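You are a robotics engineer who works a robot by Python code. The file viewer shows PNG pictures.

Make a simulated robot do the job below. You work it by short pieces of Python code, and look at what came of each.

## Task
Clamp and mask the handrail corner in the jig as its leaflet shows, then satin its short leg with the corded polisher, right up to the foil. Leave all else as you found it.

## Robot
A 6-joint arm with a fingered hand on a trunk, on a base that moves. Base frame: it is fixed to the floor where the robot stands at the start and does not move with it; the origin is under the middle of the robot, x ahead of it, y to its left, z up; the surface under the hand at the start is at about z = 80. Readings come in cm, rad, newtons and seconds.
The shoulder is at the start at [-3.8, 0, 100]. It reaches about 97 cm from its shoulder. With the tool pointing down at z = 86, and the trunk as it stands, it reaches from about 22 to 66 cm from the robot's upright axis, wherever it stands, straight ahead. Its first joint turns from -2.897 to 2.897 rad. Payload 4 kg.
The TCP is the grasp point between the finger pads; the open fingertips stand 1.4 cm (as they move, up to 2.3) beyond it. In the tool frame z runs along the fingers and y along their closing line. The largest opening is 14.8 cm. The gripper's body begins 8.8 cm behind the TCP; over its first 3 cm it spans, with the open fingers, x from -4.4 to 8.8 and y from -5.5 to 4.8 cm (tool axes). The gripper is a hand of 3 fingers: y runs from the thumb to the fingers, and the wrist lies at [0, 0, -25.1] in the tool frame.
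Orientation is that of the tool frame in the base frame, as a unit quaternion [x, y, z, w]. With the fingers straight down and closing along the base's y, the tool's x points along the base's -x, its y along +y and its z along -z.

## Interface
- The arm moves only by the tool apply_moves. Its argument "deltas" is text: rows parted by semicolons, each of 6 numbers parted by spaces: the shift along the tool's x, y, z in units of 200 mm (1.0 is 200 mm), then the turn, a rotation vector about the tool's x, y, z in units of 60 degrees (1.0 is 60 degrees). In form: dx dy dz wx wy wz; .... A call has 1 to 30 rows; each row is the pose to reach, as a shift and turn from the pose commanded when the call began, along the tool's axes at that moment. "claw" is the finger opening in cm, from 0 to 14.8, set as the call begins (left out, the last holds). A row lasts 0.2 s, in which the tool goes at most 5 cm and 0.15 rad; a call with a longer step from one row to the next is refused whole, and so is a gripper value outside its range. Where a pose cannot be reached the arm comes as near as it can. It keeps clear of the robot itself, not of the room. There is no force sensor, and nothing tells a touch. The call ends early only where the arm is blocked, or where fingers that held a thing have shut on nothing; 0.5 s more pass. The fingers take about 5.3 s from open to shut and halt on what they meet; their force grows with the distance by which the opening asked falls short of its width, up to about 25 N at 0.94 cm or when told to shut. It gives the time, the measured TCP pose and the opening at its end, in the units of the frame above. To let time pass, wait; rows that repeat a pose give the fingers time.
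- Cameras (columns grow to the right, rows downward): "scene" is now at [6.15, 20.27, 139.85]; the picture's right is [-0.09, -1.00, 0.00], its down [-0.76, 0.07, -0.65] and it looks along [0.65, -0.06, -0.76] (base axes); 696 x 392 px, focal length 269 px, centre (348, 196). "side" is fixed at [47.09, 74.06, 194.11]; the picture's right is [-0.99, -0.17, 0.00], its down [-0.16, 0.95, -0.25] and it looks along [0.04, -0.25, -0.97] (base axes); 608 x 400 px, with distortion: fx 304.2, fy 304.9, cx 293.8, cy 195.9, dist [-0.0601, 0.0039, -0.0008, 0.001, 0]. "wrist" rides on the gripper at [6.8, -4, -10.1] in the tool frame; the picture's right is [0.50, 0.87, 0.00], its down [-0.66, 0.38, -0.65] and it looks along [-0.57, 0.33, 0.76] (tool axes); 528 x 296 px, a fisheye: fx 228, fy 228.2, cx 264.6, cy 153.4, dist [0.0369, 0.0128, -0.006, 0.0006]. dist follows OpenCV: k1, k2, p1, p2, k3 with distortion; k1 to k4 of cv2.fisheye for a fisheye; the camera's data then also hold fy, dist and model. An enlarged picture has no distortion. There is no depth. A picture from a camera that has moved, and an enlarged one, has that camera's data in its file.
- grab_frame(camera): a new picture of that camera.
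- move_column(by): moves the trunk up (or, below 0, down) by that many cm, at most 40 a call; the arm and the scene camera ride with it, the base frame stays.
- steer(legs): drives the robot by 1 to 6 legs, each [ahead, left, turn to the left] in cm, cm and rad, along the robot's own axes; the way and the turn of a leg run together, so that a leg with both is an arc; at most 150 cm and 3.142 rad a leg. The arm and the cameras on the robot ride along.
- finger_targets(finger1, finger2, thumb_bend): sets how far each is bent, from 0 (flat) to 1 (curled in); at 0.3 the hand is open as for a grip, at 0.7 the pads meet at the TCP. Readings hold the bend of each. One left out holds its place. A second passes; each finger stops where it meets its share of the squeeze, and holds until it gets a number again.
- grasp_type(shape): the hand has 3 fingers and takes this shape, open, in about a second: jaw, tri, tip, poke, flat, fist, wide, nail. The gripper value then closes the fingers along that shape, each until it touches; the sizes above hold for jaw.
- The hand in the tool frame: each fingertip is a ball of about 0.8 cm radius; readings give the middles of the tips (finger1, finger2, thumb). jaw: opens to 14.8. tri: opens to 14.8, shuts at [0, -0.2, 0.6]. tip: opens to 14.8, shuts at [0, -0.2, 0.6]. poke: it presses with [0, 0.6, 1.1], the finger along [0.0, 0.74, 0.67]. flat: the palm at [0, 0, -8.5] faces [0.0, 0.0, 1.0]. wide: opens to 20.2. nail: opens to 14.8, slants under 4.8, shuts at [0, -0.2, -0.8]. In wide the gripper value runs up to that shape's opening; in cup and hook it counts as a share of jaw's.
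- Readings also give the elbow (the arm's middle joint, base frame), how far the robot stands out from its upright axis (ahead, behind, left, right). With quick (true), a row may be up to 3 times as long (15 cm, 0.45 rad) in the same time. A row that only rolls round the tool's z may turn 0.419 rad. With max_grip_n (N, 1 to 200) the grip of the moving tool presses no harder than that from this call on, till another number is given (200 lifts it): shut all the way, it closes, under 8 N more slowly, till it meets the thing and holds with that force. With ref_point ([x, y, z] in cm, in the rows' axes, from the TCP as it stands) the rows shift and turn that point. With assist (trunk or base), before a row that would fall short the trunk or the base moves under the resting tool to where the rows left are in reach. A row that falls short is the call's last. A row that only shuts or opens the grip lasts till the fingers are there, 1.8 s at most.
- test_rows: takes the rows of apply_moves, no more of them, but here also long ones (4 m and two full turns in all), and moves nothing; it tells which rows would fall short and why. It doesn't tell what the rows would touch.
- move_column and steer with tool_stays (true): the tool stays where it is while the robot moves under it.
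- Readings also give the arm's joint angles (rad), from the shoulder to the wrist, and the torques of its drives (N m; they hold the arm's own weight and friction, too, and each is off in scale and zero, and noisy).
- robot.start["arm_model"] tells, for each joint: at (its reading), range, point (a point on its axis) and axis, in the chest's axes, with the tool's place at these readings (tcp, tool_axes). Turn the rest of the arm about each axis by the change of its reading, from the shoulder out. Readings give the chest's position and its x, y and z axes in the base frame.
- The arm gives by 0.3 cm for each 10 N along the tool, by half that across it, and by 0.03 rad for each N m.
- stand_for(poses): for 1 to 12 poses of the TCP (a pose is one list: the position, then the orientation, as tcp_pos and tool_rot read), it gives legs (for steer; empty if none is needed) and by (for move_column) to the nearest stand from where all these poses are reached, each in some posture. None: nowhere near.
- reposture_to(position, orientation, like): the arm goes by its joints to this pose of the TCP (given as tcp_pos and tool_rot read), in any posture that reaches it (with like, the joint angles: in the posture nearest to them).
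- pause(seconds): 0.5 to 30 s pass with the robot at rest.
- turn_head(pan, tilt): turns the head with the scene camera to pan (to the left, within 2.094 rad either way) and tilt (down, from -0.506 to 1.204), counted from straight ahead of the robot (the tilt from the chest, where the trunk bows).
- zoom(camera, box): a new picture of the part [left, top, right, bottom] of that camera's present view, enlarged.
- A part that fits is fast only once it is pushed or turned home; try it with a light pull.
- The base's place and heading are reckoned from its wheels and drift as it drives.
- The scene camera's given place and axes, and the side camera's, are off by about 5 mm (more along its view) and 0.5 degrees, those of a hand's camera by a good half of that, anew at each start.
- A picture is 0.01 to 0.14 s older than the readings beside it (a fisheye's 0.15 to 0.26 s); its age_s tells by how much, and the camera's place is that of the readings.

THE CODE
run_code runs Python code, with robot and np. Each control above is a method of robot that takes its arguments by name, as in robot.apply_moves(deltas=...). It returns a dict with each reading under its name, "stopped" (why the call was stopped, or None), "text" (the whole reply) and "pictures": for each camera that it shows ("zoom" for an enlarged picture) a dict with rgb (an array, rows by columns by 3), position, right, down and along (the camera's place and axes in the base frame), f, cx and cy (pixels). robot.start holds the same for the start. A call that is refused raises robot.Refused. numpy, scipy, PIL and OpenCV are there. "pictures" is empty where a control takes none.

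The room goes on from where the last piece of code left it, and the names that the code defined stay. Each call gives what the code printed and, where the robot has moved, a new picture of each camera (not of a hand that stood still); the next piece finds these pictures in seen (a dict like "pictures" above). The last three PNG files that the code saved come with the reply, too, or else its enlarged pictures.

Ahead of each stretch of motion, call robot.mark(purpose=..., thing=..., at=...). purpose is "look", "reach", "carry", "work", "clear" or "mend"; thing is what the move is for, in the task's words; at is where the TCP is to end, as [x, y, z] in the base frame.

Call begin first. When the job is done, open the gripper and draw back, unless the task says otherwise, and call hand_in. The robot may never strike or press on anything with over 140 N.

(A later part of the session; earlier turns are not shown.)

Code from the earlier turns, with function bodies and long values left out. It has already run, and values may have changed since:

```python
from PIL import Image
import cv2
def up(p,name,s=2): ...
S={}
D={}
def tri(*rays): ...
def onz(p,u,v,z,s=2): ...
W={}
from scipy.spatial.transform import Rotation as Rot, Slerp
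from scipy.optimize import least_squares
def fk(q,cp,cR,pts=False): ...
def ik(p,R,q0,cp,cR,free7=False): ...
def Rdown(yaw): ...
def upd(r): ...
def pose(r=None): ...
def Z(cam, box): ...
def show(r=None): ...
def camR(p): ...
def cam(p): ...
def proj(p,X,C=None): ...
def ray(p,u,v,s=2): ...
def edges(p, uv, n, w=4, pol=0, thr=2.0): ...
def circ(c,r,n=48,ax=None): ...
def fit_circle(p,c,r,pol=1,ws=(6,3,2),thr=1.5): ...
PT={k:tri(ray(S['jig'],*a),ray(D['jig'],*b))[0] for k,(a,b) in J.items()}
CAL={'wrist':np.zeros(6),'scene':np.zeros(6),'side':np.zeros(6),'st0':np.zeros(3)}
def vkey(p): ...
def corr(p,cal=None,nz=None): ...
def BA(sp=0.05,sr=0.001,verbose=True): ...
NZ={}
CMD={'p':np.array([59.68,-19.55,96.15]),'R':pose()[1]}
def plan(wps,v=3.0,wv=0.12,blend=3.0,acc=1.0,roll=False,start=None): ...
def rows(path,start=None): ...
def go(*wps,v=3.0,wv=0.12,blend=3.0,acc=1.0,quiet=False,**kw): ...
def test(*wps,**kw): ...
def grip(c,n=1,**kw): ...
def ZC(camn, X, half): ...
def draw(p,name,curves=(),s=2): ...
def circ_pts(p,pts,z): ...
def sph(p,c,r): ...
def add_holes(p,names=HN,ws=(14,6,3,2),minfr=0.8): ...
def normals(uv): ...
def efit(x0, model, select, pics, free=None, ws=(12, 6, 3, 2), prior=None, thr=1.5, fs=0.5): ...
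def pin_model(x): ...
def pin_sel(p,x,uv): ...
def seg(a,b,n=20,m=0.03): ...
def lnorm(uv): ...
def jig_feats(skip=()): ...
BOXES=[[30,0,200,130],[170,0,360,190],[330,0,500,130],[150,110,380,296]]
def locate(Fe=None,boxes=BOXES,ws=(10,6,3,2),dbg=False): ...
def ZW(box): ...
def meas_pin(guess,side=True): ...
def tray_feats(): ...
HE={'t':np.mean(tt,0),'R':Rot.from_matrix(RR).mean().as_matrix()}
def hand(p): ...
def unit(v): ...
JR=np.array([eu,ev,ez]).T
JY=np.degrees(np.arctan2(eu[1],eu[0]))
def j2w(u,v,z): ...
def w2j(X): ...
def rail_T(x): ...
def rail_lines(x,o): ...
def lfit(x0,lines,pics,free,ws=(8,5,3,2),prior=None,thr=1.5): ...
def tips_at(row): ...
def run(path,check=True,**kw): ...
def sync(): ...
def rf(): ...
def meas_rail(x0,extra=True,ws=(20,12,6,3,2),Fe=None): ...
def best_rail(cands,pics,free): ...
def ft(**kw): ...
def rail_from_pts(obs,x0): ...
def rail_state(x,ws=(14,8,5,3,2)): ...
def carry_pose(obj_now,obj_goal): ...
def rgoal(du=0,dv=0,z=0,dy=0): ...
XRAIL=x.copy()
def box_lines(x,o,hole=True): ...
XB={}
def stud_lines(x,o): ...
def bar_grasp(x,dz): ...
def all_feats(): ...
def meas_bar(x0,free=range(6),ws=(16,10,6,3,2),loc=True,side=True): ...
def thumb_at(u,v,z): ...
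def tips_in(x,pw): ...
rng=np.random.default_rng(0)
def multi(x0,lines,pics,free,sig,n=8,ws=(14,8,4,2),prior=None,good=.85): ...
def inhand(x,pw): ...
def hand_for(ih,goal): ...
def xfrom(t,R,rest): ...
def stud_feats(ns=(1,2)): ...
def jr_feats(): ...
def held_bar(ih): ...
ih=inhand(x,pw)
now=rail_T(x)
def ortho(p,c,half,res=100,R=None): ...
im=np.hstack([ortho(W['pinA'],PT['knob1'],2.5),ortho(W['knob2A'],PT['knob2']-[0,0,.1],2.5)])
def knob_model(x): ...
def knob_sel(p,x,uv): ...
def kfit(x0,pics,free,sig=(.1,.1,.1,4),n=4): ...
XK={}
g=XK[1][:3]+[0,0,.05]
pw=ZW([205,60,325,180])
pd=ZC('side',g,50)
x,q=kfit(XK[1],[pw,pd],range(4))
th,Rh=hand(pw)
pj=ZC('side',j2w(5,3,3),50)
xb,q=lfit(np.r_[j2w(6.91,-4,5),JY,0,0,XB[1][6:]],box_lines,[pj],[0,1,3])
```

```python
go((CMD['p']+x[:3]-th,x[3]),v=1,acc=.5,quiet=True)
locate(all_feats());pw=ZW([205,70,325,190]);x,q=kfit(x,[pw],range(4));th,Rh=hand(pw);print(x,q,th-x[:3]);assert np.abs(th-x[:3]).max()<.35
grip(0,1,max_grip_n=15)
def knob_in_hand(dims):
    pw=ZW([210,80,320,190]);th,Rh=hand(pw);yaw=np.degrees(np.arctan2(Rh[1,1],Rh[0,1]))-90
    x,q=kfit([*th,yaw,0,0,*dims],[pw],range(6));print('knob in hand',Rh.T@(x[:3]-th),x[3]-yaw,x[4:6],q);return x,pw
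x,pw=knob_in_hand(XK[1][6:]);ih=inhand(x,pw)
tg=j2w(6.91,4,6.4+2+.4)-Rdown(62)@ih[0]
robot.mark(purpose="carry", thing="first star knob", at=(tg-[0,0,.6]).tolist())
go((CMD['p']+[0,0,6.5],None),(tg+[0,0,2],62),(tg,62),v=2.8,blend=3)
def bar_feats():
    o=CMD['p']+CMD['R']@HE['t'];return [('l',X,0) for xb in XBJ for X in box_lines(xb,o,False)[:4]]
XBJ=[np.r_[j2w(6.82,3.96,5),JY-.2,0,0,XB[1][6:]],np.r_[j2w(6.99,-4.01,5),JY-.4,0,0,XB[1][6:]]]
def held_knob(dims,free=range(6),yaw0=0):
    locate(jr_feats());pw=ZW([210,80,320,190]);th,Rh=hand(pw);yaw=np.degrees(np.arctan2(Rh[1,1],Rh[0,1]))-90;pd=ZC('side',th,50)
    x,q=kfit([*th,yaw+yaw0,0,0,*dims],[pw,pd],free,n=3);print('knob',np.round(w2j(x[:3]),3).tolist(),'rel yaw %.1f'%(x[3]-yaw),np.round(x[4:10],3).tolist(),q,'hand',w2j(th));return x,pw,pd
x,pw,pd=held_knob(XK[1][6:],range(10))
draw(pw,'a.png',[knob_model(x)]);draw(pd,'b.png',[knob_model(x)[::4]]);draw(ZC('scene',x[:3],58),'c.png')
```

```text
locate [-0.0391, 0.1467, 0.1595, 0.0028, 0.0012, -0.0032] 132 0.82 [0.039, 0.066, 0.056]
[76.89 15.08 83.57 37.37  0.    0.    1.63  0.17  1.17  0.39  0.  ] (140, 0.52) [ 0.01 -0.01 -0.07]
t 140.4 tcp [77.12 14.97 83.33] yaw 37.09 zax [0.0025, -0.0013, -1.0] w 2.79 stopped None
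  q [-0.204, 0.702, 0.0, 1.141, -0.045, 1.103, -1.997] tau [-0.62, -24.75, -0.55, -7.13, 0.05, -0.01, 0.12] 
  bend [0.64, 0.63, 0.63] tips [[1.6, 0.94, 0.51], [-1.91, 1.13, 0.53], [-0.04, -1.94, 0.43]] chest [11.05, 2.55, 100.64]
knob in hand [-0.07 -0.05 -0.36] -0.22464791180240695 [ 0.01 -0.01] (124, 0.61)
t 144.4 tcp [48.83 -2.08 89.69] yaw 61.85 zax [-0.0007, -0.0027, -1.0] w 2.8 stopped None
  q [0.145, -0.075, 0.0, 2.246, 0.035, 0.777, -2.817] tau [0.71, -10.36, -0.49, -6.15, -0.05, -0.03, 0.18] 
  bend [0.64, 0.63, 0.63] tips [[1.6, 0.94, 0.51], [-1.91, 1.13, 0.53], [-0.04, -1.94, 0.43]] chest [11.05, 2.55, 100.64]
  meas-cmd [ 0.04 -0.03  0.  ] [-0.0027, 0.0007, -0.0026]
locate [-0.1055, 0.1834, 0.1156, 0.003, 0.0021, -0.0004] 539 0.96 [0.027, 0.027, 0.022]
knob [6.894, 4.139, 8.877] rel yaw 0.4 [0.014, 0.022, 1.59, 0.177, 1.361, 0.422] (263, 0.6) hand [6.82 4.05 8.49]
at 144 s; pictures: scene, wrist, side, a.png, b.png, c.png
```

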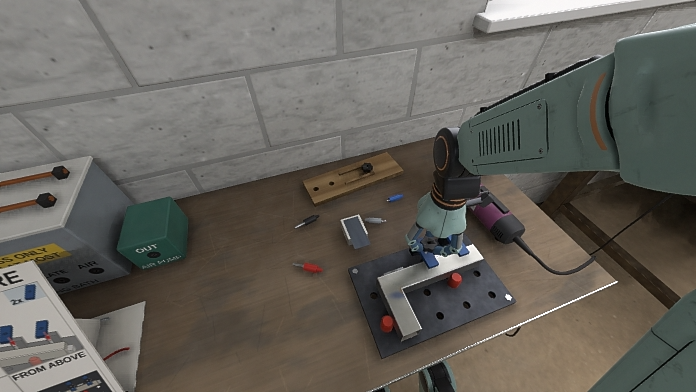

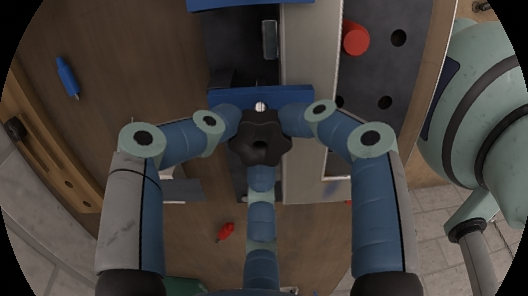

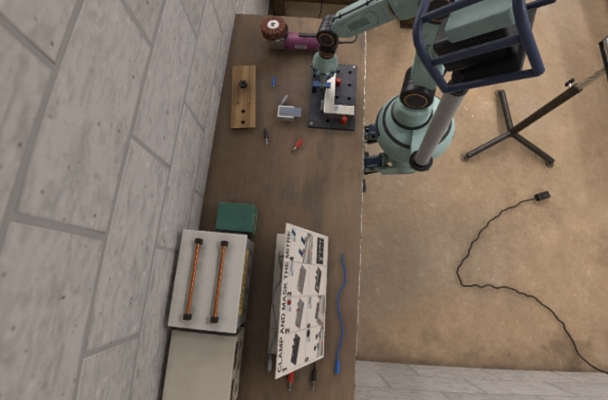

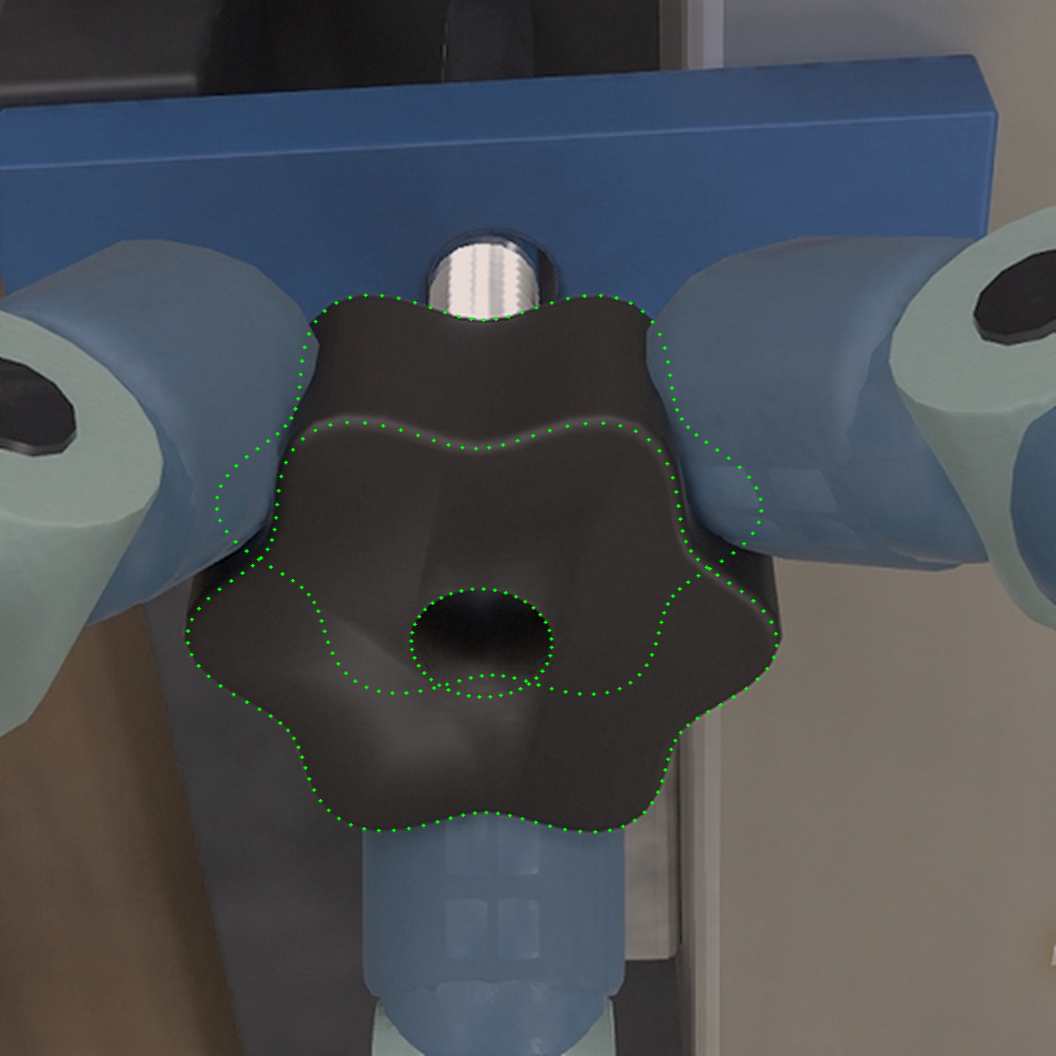

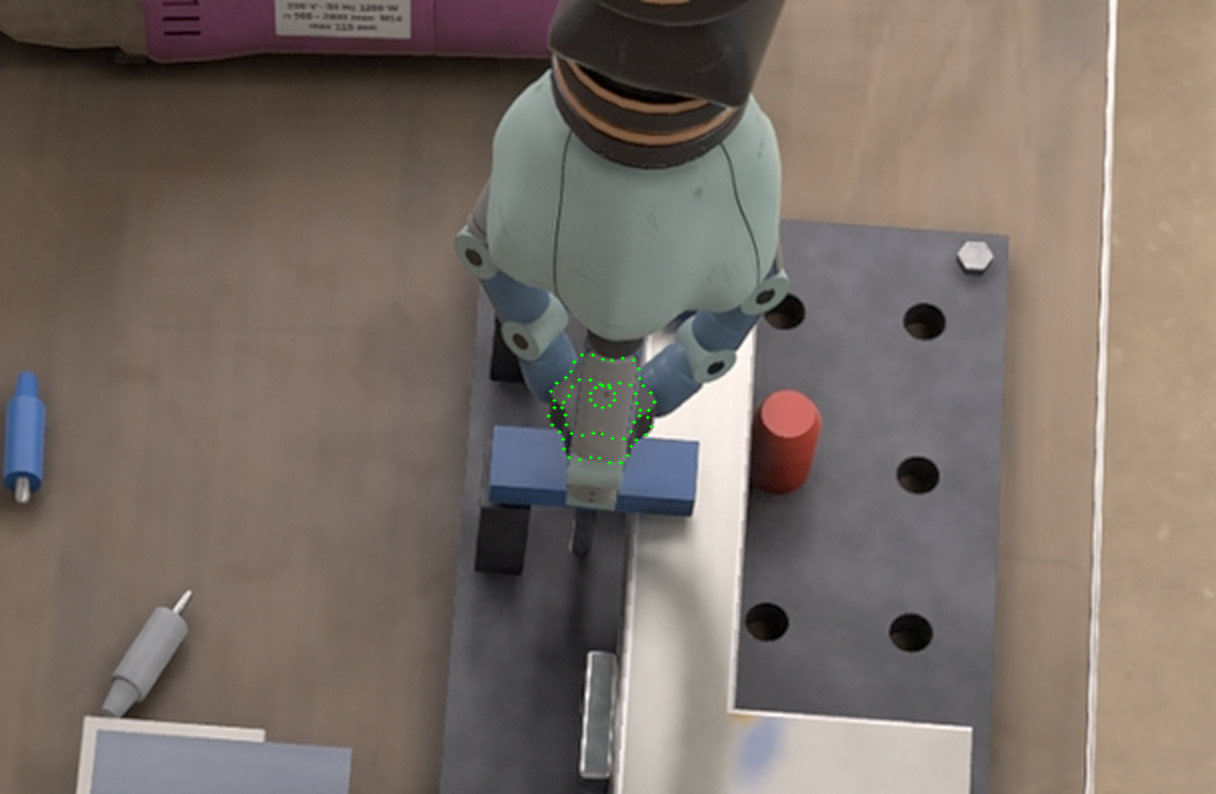

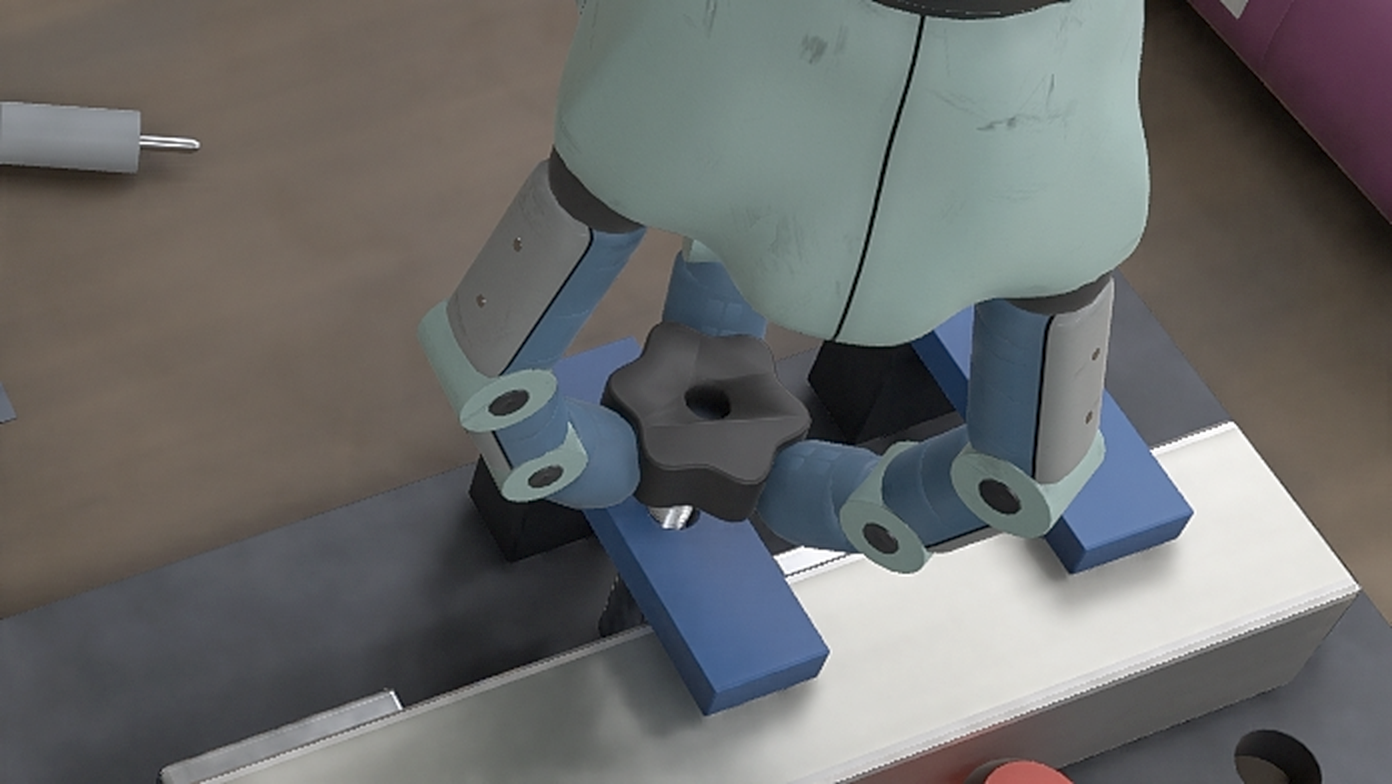

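```python
def register(pics,Fe,ws=(8,5,3,2),sp=.2,sr=.003):
    nz=np.zeros(6)
    for w in ws:
        M=[]
        for p in pics:
            p['C']=corr(p,CAL,nz)
            for kind,X,pol in Fe:
                if (((X-p['C'][0])@p['C'][1])[:,2]<2).any(): continue
                uv=proj(p,X);n=normals(uv) if kind=='c' else lnorm(uv);off,ok=edges(p,uv,n,w,pol,1.5)
                if ok.sum()>3: M.append((p,X[ok],n[ok],(uv+off[:,None]*n)[ok],1 if kind=='c' else .5))
        def f(z):
            Cs={id(p):corr(p,CAL,z) for p in pics};s=max(.5,w/4);r=[]
            for p,X,n,m,wt in M:
                e=((proj(p,X,Cs[id(p)])-m)*n).sum(1);r.append(wt*np.sign(e)*s*np.sqrt(np.log1p((e/s)**2)))
            return np.r_[np.concatenate(r),z/([sp]*3+[sr]*3)]
        s=least_squares(f,nz,x_scale='jac');nz=s.x
    NZ[vkey(pics[0])]=nz
    for p in pics: p['C']=corr(p,CAL,nz)
    return nz,len(s.fun),float(np.mean(np.abs(s.fun)<.4))
def scene_at(X,half=58):
    ps=[ZC('scene',X,half),ZC('scene',j2w(0,13,0),58),ZC('scene',j2w(-2,-2,0),58)]
    register(ps,jig_feats(['h_L2','h_b1'])+[('l',L,0) for L in rail_lines(XRAIL,cam(ps[0])[0])]);return ps[0]
ps=scene_at(x[:3])
x,q=kfit(x,[pw,ps],range(10),n=2);print(np.round(w2j(x[:3]),3).tolist(),np.round(x[3:],3).tolist(),q)
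KD=x[6:].copy();t,R=rail_T(x);print('bottom',w2j(t-2*R[:,2]));th,Rh=hand(pw);print(Rh.T@(t-th))
draw(ps,'a.png',[knob_model(x)[::3]]+rail_lines(XRAIL,cam(ps)[0]))
```

```text
[6.888, 4.142, 8.865] [62.339, 0.016, 0.015, 1.589, 0.177, 1.36, 0.415, 0.001] (270, 0.62)
bottom [6.85 4.13 6.87]
[-0.12 -0.   -0.38]
at 144 s; pictures: a.png
```

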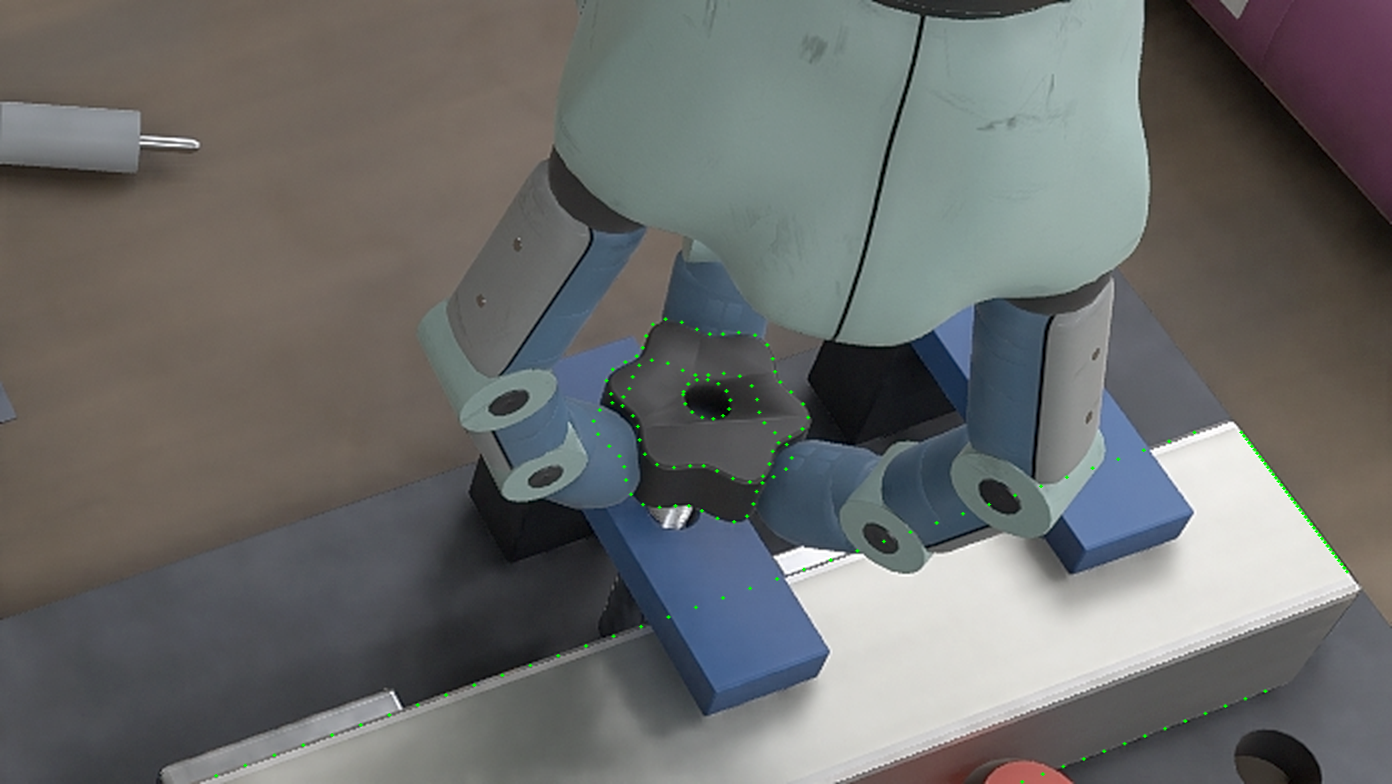

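```python
d=JR@[.05,-.13,0]
go((CMD['p']+d-[0,0,.25],None),(CMD['p']+d-[0,0,.8],None),v=.35,acc=.3,blend=.1)
def held_knob(yaw0=0,free=range(6)):
    locate(jr_feats());pw=ZW([210,80,320,190]);th,Rh=hand(pw);yaw=np.degrees(np.arctan2(Rh[1,1],Rh[0,1]))-90;ps=scene_at(th)
    x,q=kfit([*(th+[0,0,KZ[0]]),yaw+yaw0,0,0,*KD],[pw,ps],free,n=3);KZ[0]=x[2]-th[2]
    print('knob',np.round(w2j(x[:3]),3).tolist(),'rel yaw %.1f'%(x[3]-yaw),np.round(x[4:6],3).tolist(),q,'hand',w2j(th),'cmd',w2j(CMD['p']));return x,pw,ps
KZ=[.38]
x,pw,ps=held_knob();draw(pw,'a.png',[knob_model(x)],s=1)
```

```text
t 145.4 tcp [48.84 -2.15 88.91] yaw 61.85 zax [-0.0007, -0.0027, -1.0] w 2.79 stopped None
  q [0.147, -0.058, 0.0, 2.253, 0.037, 0.752, -2.82] tau [0.72, -10.79, -0.43, -6.21, 0.04, -0.06, 0.13] 
  bend [0.64, 0.63, 0.63] tips [[1.6, 0.94, 0.51], [-1.8, 1.04, 0.53], [-0.04, -1.94, 0.43]] chest [11.05, 2.55, 100.64]
  meas-cmd [-0.01  0.03  0.02] [-0.0027, 0.0007, -0.0026]
locate [-0.0009, 0.2421, 0.026, 0.003, 0.002, 0.0006] 537 0.98 [0.026, 0.024, 0.022]
knob [6.883, 4.021, 8.106] rel yaw 0.8 [0.014, 0.014] (269, 0.72) hand [6.82 3.94 7.73] cmd [6.88 3.84 7.64]
at 145 s; pictures: scene, wrist, side, a.png
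```

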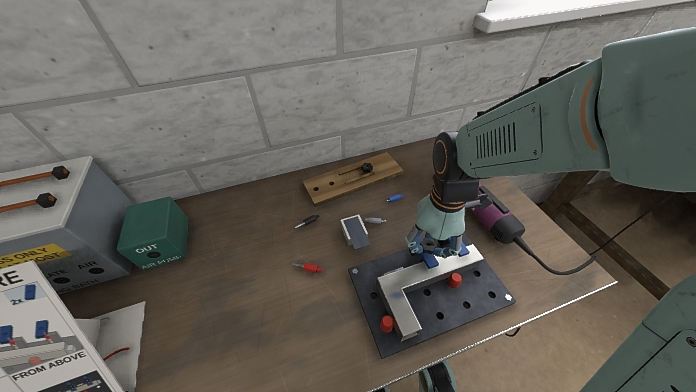

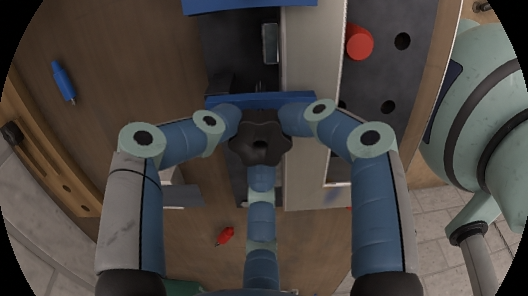

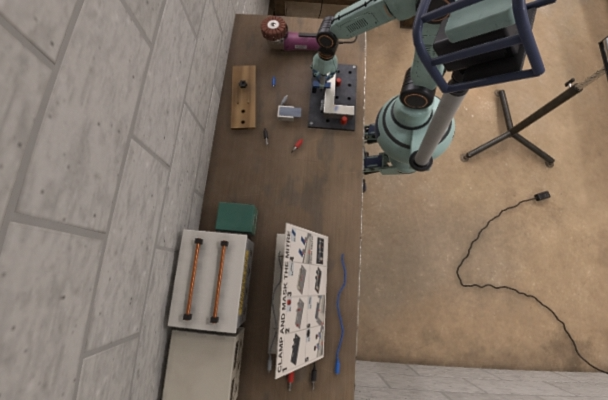

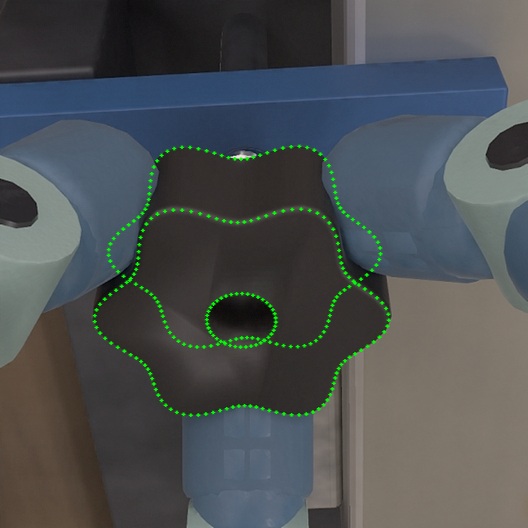

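```python
for k in range(2):
    go((CMD['p']-[0,0,.5],None),v=.35,acc=.3)
    x,pw,ps=held_knob()
    if hand(pw)[0][2]-CMD['p'][2]>.2: break
draw(pw,'a.png',[knob_model(x)],s=1)
```

```text
t 146.3 tcp [48.85 -2.18 88.3 ] yaw 61.85 zax [-0.0007, -0.0027, -1.0] w 2.79 stopped None
  q [0.147, -0.049, 0.0, 2.26, 0.038, 0.735, -2.82] tau [1.4, -10.4, -0.42, -5.15, 0.0, 0.21, 0.07] 
  bend [0.64, 0.63, 0.63] tips [[1.6, 0.94, 0.51], [-1.8, 1.04, 0.53], [-0.04, -1.94, 0.43]] chest [11.07, 2.55, 100.64]
  meas-cmd [ 0.   -0.   -0.09] [-0.0027, 0.0007, -0.0026]
locate [-0.1966, 0.1854, 0.0392, 0.0028, 0.0034, 0.0002] 506 0.96 [0.024, 0.024, 0.022]
knob [6.89, 4.026, 7.521] rel yaw 0.8 [0.005, 0.015] (269, 0.63) hand [6.83 3.96 7.12] cmd [6.88 3.84 7.14]
t 146.9 tcp [48.82 -2.2  88.24] yaw 61.85 zax [0.001, -0.0017, -1.0] w 2.77 stopped None
  q [0.148, -0.045, 0.0, 2.26, 0.04, 0.73, -2.824] tau [2.22, -6.15, -0.32, -3.26, -0.23, -0.08, 0.07] 
  bend [0.64, 0.63, 0.63] tips [[1.6, 0.94, 0.51], [-1.8, 1.04, 0.53], [-0.04, -1.94, 0.43]] chest [11.02, 2.58, 100.65]
  meas-cmd [-0.03 -0.02  0.35] [-0.0017, -0.001, -0.0026]
locate [-0.0733, 0.1382, -0.0865, 0.0021, 0.0021, -0.0011] 508 0.92 [0.024, 0.024, 0.022]
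knob [6.913, 4.002, 7.457] rel yaw 1.0 [-0.0, 0.009] (269, 0.63) hand [6.86 3.95 7.  ] cmd [6.88 3.84 6.64]
at 147 s; pictures: scene, wrist, side, a.png
```

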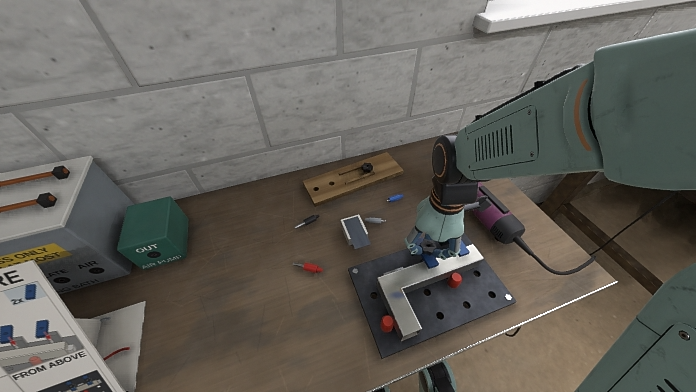

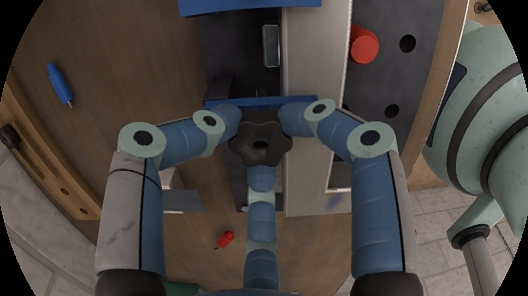

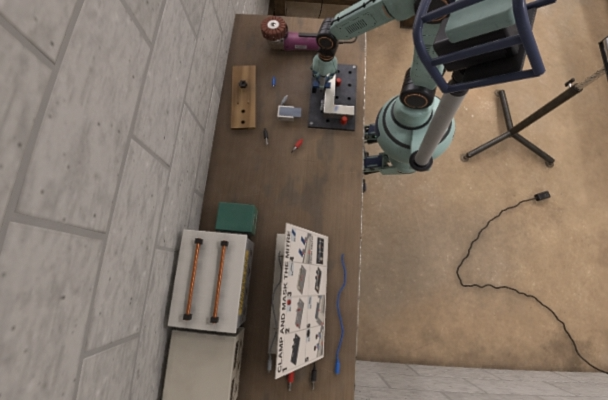

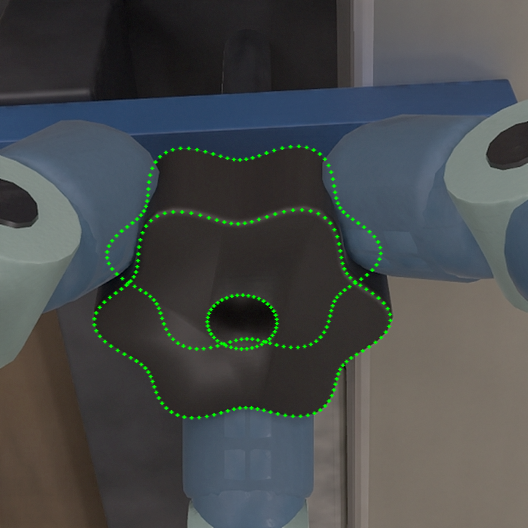

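```python
def roll(deg,step=.35,**kw):
    n=int(np.ceil(abs(np.radians(deg))/step));R0_=CMD['R']
    path=[(CMD['p'].copy(),R0_@Rot.from_euler('z',deg*k/n,degrees=True).as_matrix()) for k in range(1,n+1)]
    r=run(path,**kw);print('  roll',deg,'q7',r['joint angles'][6],'tau',r['joint torques'],'lag %.3f'%Rot.from_matrix(pose()[1].T@CMD['R']).as_rotvec()[2],'tips',r['fingertips']);return r
robot.mark(purpose="work", thing="first star knob", at=CMD['p'].tolist())
r=roll(120);x,pw,ps=held_knob()
if abs(r['joint torques'][6]-.12)<.2:
    r=roll(200);x,pw,ps=held_knob()
draw(ps,'a.png',[knob_model(x)[::3]])
```

```text
roll 120 q7 -0.735 tau [3.62, -6.43, -0.5, -4.7, -0.47, -0.62, 0.13] lag 0.005 tips [[1.84, 0.92, 0.49], [-1.74, 1.24, 0.51], [-0.02, -1.92, 0.5]]
locate [-0.0362, -0.4727, 0.0525, -0.0031, 0.0, 0.0042] 186 0.68 [0.043, 0.034, 0.022]
knob [6.694, 3.414, 7.565] rel yaw 3.4 [-0.009, -0.002] (215, 0.55) hand [6.64 3.38 7.06] cmd [6.88 3.84 6.64]
  roll 200 q7 2.744 tau [2.28, -7.67, -0.53, -3.41, -0.32, 0.22, 0.1] lag 0.006 tips [[1.55, 0.96, 0.46], [-1.87, 0.94, 0.52], [-0.08, -2.06, 0.46]]
locate [-0.0384, -0.5613, -0.0252, 0.0042, -0.0002, 0.0116] 416 0.53 [0.044, 0.064, 0.053]
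knob [6.824, 3.449, 7.444] rel yaw -0.2 [-0.009, -0.006] (219, 0.58) hand [6.82 3.33 6.98] cmd [6.88 3.84 6.64]
at 151 s; pictures: scene, wrist, side, a.png
```

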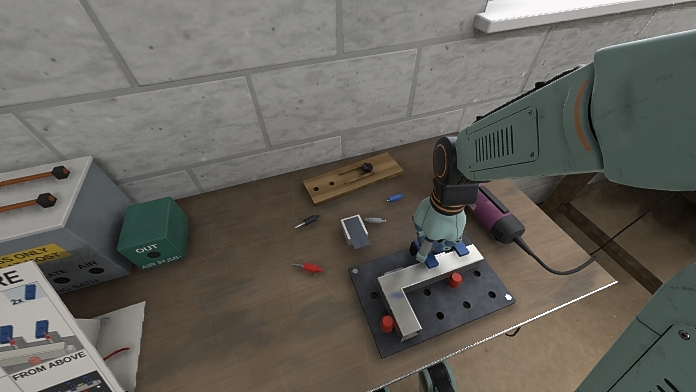

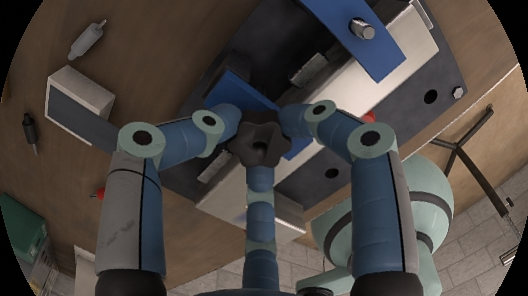

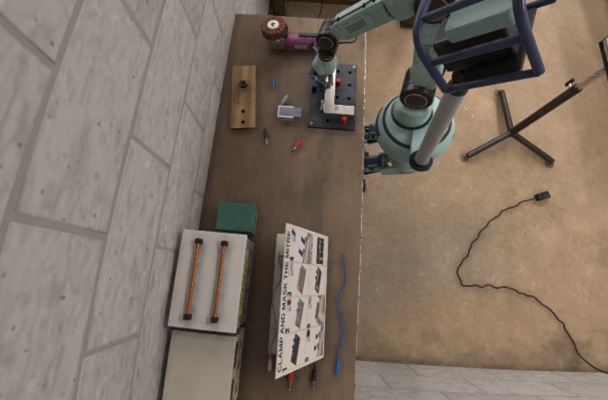

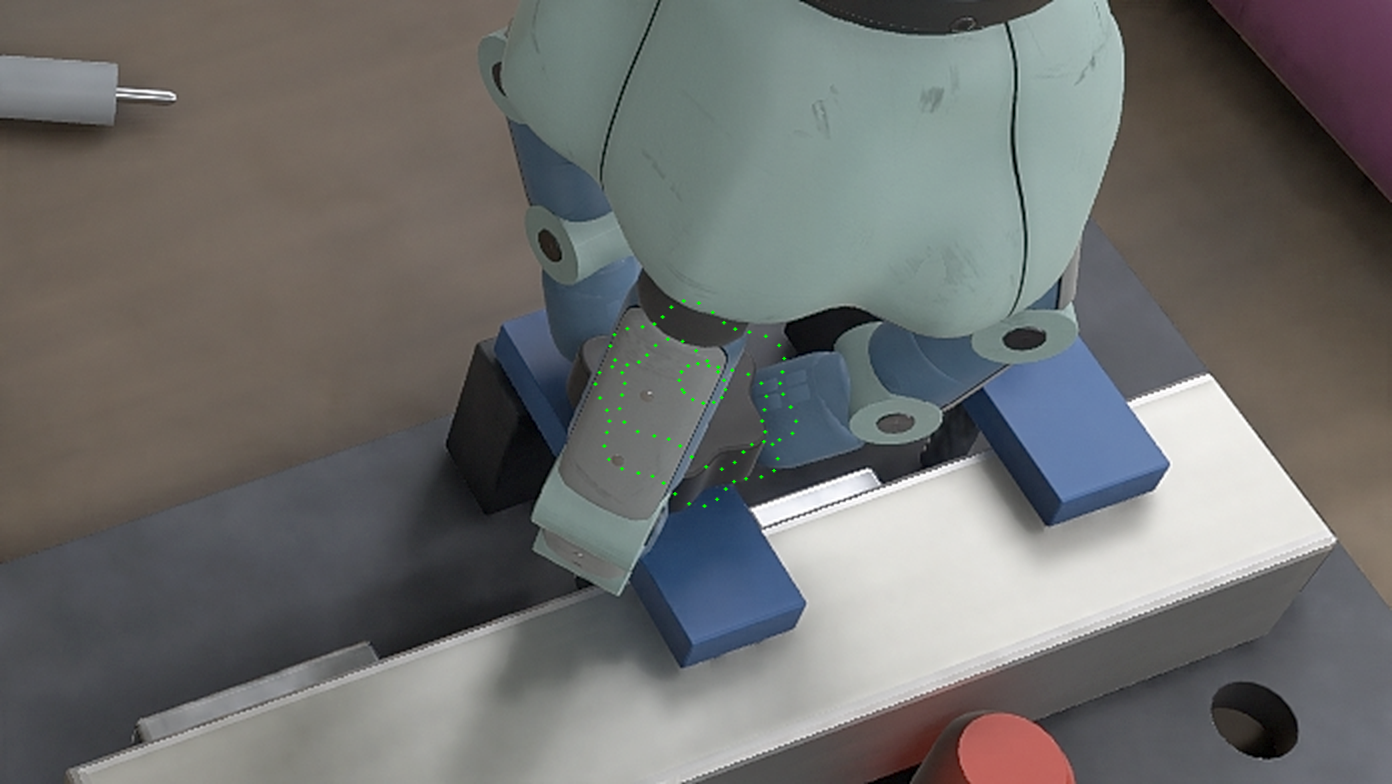

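```python
def register(pics,Fe,ws=(8,5,3,2),sp=.15,sr=.003,nz0=None):
    nz=np.zeros(6) if nz0 is None else nz0
    for w in ws:
        M=[]
        for p in pics:
            p['C']=corr(p,CAL,nz);acc=[]
            for kind,X,pol in Fe:
                fr=((X-p['C'][0])@p['C'][1])[:,2]>2
                if kind=='l': X=X[fr]
                elif not fr.all(): continue
                if len(X)<4: continue
                uv=proj(p,X);h,wd=p['rgb'].shape[:2]
                if ((uv>0)&(uv<[wd,h])).all(1).sum()<4: continue
                n=normals(uv) if kind=='c' else lnorm(uv);off,ok=edges(p,uv,n,w,pol,1.5)
                if ok.sum()>3: acc.append((X[ok],n[ok],(uv+off[:,None]*n)[ok],np.full(ok.sum(),1 if kind=='c' else .6)))
            if acc: M.append((p,*[np.concatenate(a) for a in zip(*acc)]))
        def f(z):
            s=max(.5,w/4);r=[]
            for p,X,n,m,wt in M:
                e=((proj(p,X,corr(p,CAL,z))-m)*n).sum(1);r.append(wt*np.sign(e)*s*np.sqrt(np.log1p((e/s)**2)))
            return np.r_[np.concatenate(r),z/([sp]*3+[sr]*3)*max(1,w/2)]
        s=least_squares(f,nz,x_scale='jac');nz=s.x
    NZ[vkey(pics[0])]=nz
    for p in pics: p['C']=corr(p,CAL,nz)
    return nz,len(s.fun),float(np.mean(np.abs(s.fun)<.33))
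def locate(Fe=None,boxes=BOXES,n=6,**kw):
    pics=[Z('wrist',b) for b in boxes];best=None
    for k in range(n):
        o=register(pics,Fe,nz0=np.r_[rng.normal(size=3)*.12*(k>0),0,0,0])
        if best is None or o[1]*o[2]>best[1]*best[2]: best=o
        if k>=1 and best[2]>.9: break
    NZ[vkey(pics[0])]=best[0]
    for p in pics: p['C']=corr(p,CAL,best[0])
    print('locate',np.round(best[0],4).tolist(),best[1],round(best[2],2));return pics
def pin_feats(): return [('c',circ(PT[n]+[0,0,3.0],.95,32),0) for n in('h_b1','h_L2')]
def jr_feats(): return jig_feats(['h_L2','h_b1'])+[('l',X,0) for X in rail_lines(XRAIL,CMD['p']+CMD['R']@HE['t'])]+bar_feats()+tray_feats()
def held_knob(yaw0=0,free=range(6),scene=False):
    locate(jr_feats());pw=ZW([210,80,320,190]);th,Rh=hand(pw);yaw=np.degrees(np.arctan2(Rh[1,1],Rh[0,1]))-90;ps=scene_at(th) if scene else None
    x,q=kfit([*(th+[0,0,KZ[0]]),yaw+yaw0,0,0,*KD],[pw,ps] if scene else [pw],free,n=3);KZ[0]=x[2]-th[2]
    print('knob',np.round(w2j(x[:3]),3).tolist(),'yaw %.1f rel %.1f'%(x[3],x[3]-yaw),np.round(x[4:6],3).tolist(),q,'hand',w2j(th),'cmd',w2j(CMD['p']));return x,pw,ps
x,pw,ps=held_knob();draw(pw,'a.png',[knob_model(x)]+[f[1] for f in bar_feats()])
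```

```text
locate [-0.1594, -0.0536, -0.1145, -0.0021, -0.0021, 0.0075] 474 0.44
knob [6.799, 3.919, 7.318] yaw -257.2 rel 0.0 [-0.004, 0.006] (133, 0.74) hand [6.78 3.8  6.84] cmd [6.88 3.84 6.64]
at 151 s; pictures: a.png
```

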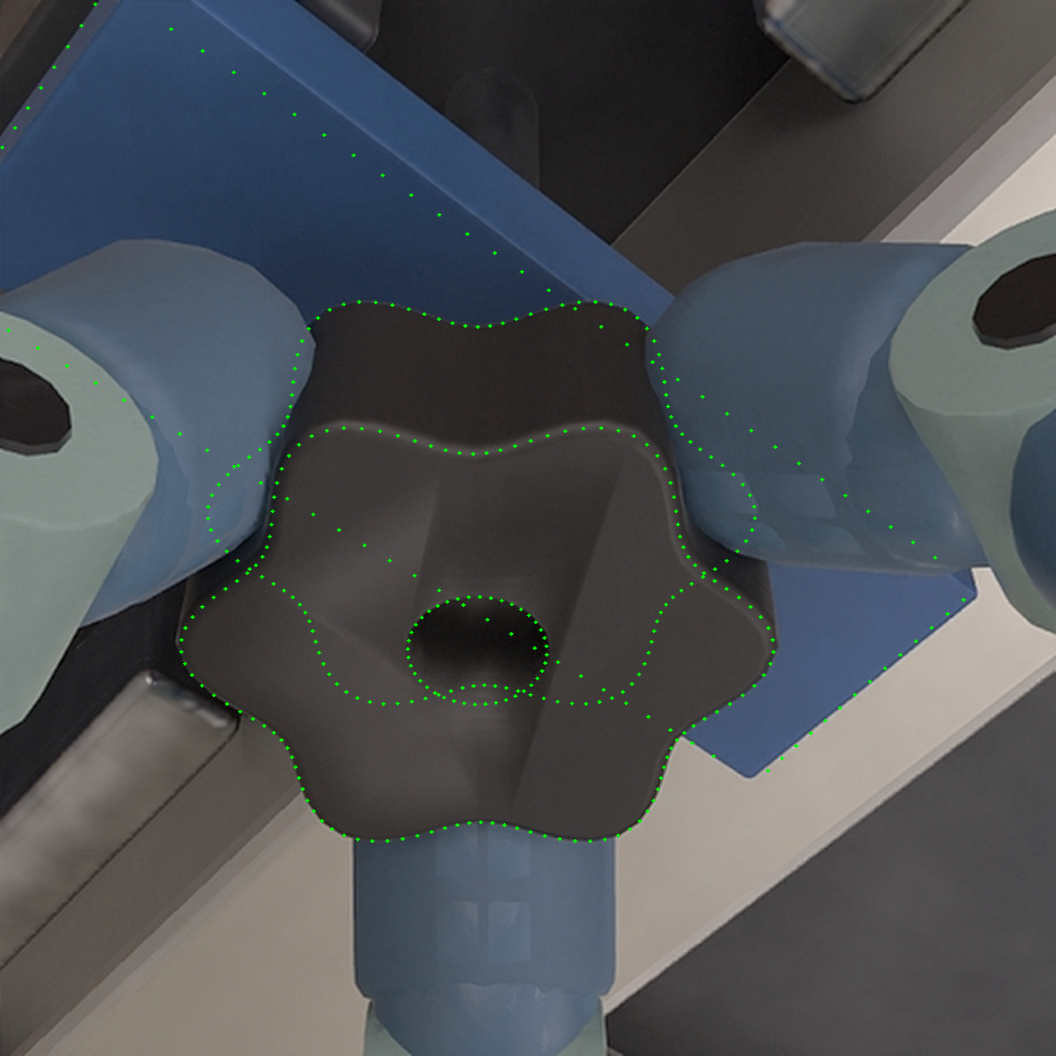

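```python
def check_jig(save=True):
    pj=ZC('side',j2w(3,5,3),55);ps=ZC('scene',j2w(3,5,3),80);o=register([ps],jig_feats(['h_L2','h_b1']))
    xm,q=multi(XRAIL,rail_lines,[pj,ps],[0,1,3],[.2,.1,0,1],n=4);print('rail',w2j(xm[:3]),round(xm[3]-JY,2),q,o[1:])
    bs=[]
    for xb in XBJ:
        b,q=multi(xb,lambda x,o:box_lines(x,o,False),[pj,ps],[0,1,3],[.05,.05,0,3],n=4);print('bar',w2j(b[:3]),round(b[3]-JY,2),q);bs.append(b)
    if save:
        draw(pj,'b.png',rail_lines(XRAIL,cam(pj)[0]));draw(ps,'c.png',rail_lines(XRAIL,cam(ps)[0]))
    return xm,bs
xm,bs=check_jig()
pics=locate(jig_feats(['h_L2','h_b1'])+tray_feats());print(w2j(hand(pics[0])[0]));draw(pics[2],'a.png',[f[1] for f in jr_feats()])
```

```text
rail [ 5.34 16.48  0.  ] 0.03 (366, 0.83) (284, 0.9436619718309859)
bar [6.84 3.98 5.  ] -0.21 (205, 0.69)
bar [ 7.02 -4.    5.  ] -0.83 (99, 0.65)
locate [-0.1163, -0.2115, 0.0044, 0.0005, 0.0005, 0.0036] 117 0.43
[6.81 3.68 6.99]
at 151 s; pictures: b.png, c.png, a.png
```

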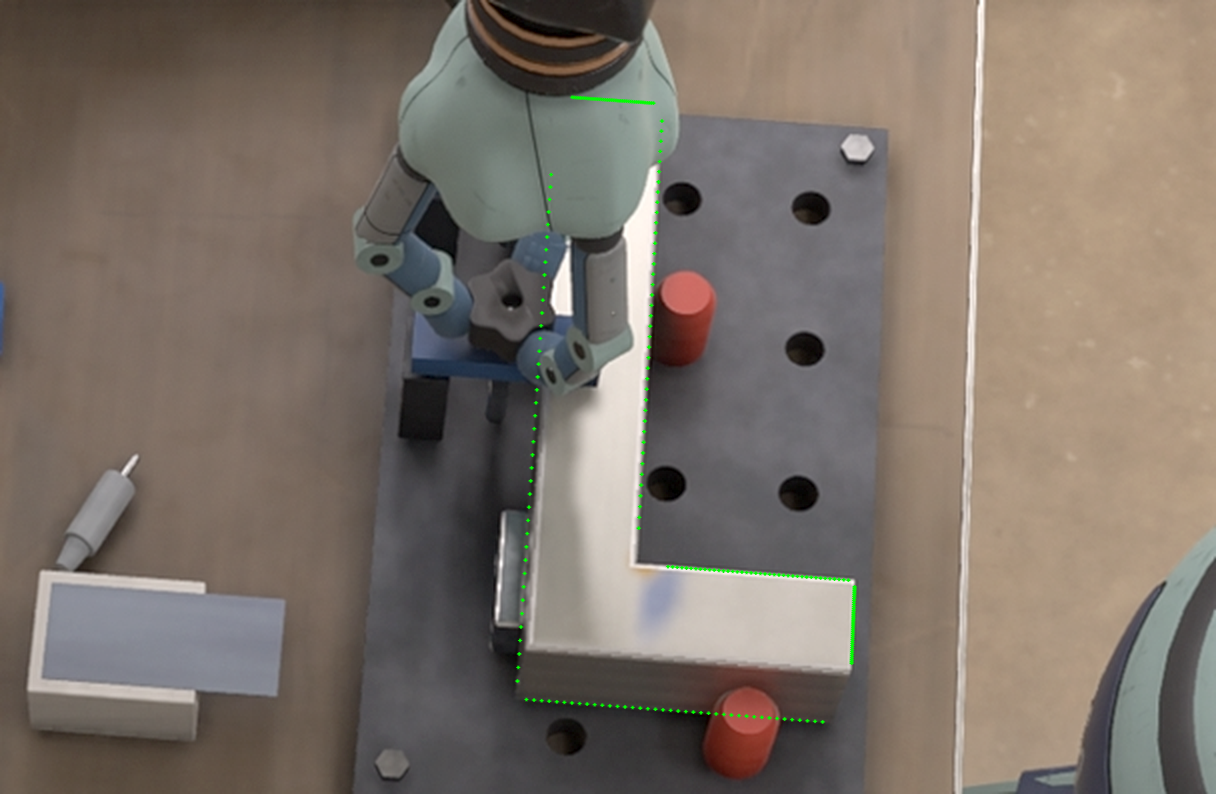

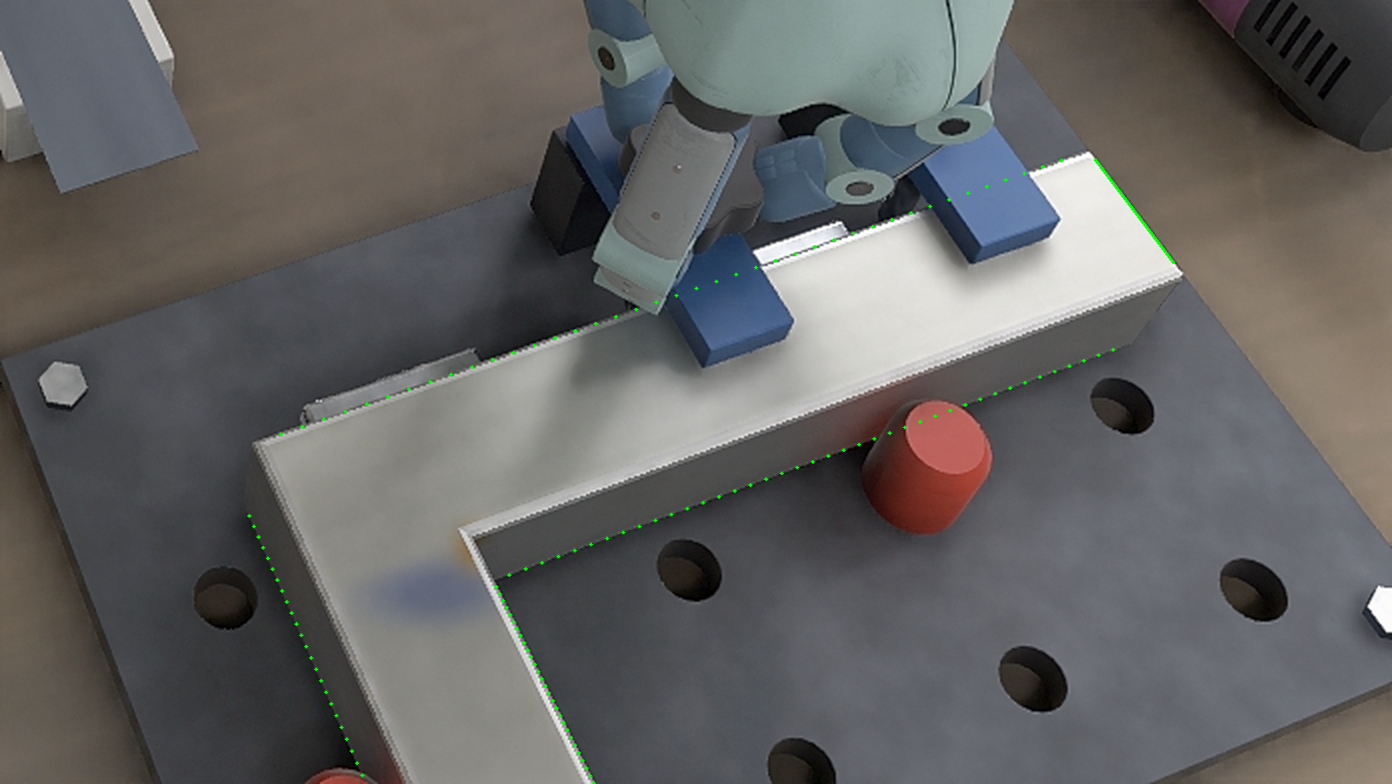

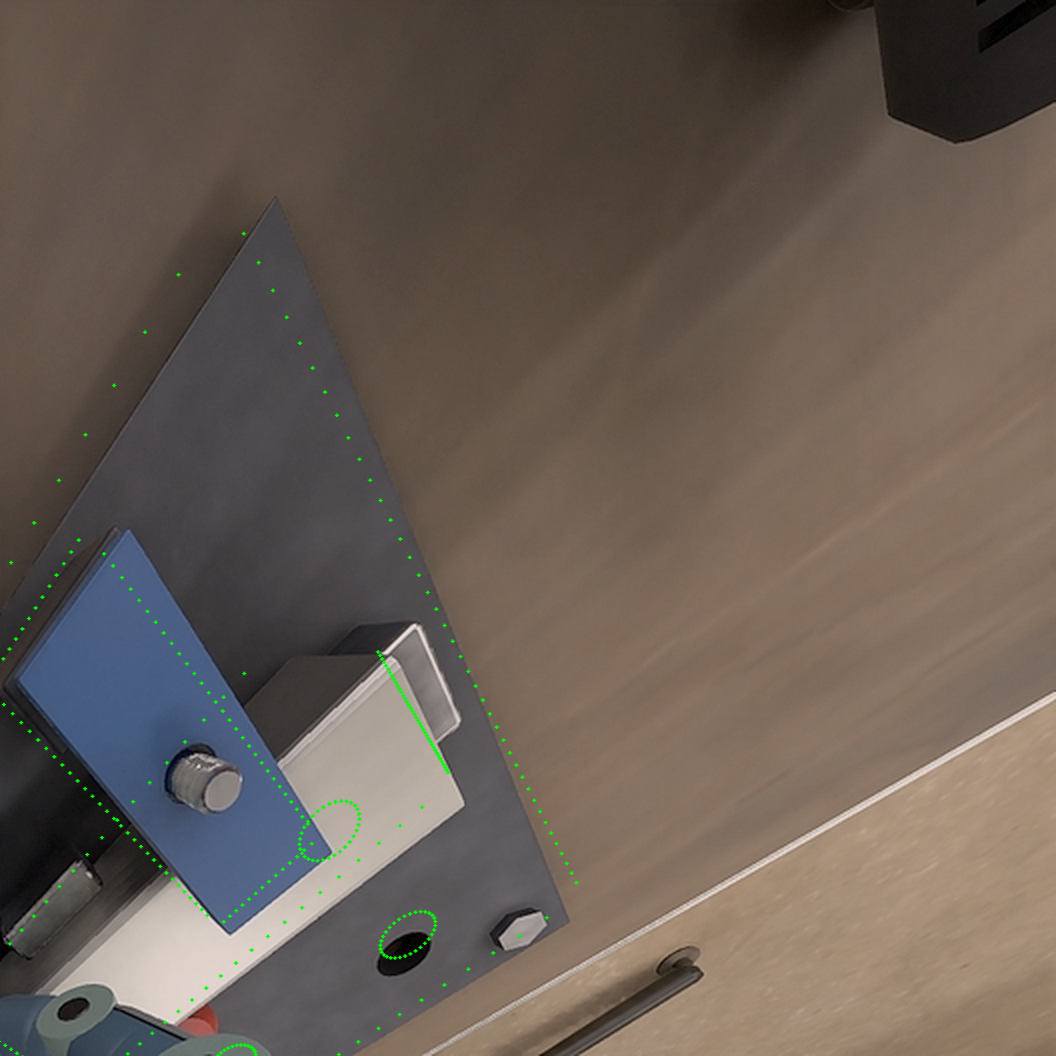

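```python
p=pics[2];obs=[(PT['cFR'],(275,196)),(PT['cNR'],(570,921)),(PT['h_c2'],(404,953)),(PT['stud2'],(220,792)),(j2w(10.6,-5.25,5),(129,530)),(j2w(3.4,-2.75,5),(230,933))]
def f(z): return np.r_[np.concatenate([proj(p,X,corr(p,CAL,z))[0]-np.array(uv)/2 for X,uv in obs]),z[:3]/1]
s=least_squares(f,np.zeros(6));print(np.round(s.x,4).tolist(),s.fun)
o=register(pics,jr_feats(),sp=1,sr=.1,nz0=s.x);print(np.round(o[0],4).tolist(),o[1:]);th,Rh=hand(pics[0]);print(w2j(th),np.round(Rot.from_matrix(Rh@CMD['R'].T).as_rotvec(),4).tolist(),p['age_s'],p['rd']['time_s'])
pw=ZW([210,80,320,190]);x,q=kfit([*(th+[0,0,.47]),-257,0,0,*KD],[pw],range(6),n=2);print(w2j(x[:3]),x[3:6])
Image.fromarray(np.hstack([W['L2p']['rgb'],Z('wrist',[215,80,305,170])['rgb']])).save('a.png')
Image.fromarray(np.vstack([robot.start['pictures']['wrist']['rgb'],robot.grab_frame(camera='wrist')['pictures']['wrist']['rgb']])).resize((1056,1184)).save('b.png')
```

```text
[0.3557, 0.1528, -0.0774, 0.0097, 0.011, 0.0511] [ 0.82  0.88  0.31 -1.13 -0.24 -0.92 -0.12  0.48 -0.21 -1.36 -0.74  1.67  0.36  0.15 -0.08]
[0.2293, 0.2505, -0.1905, 0.0001, 0.0049, 0.0518] (789, 0.6932826362484157)
[6.86 3.88 6.82] [0.0016, -0.0017, 0.0572] 0.189 150.9
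[6.87 4.   7.29] [-254.77    0.      0.  ]
at 151 s; pictures: a.png, b.png
```

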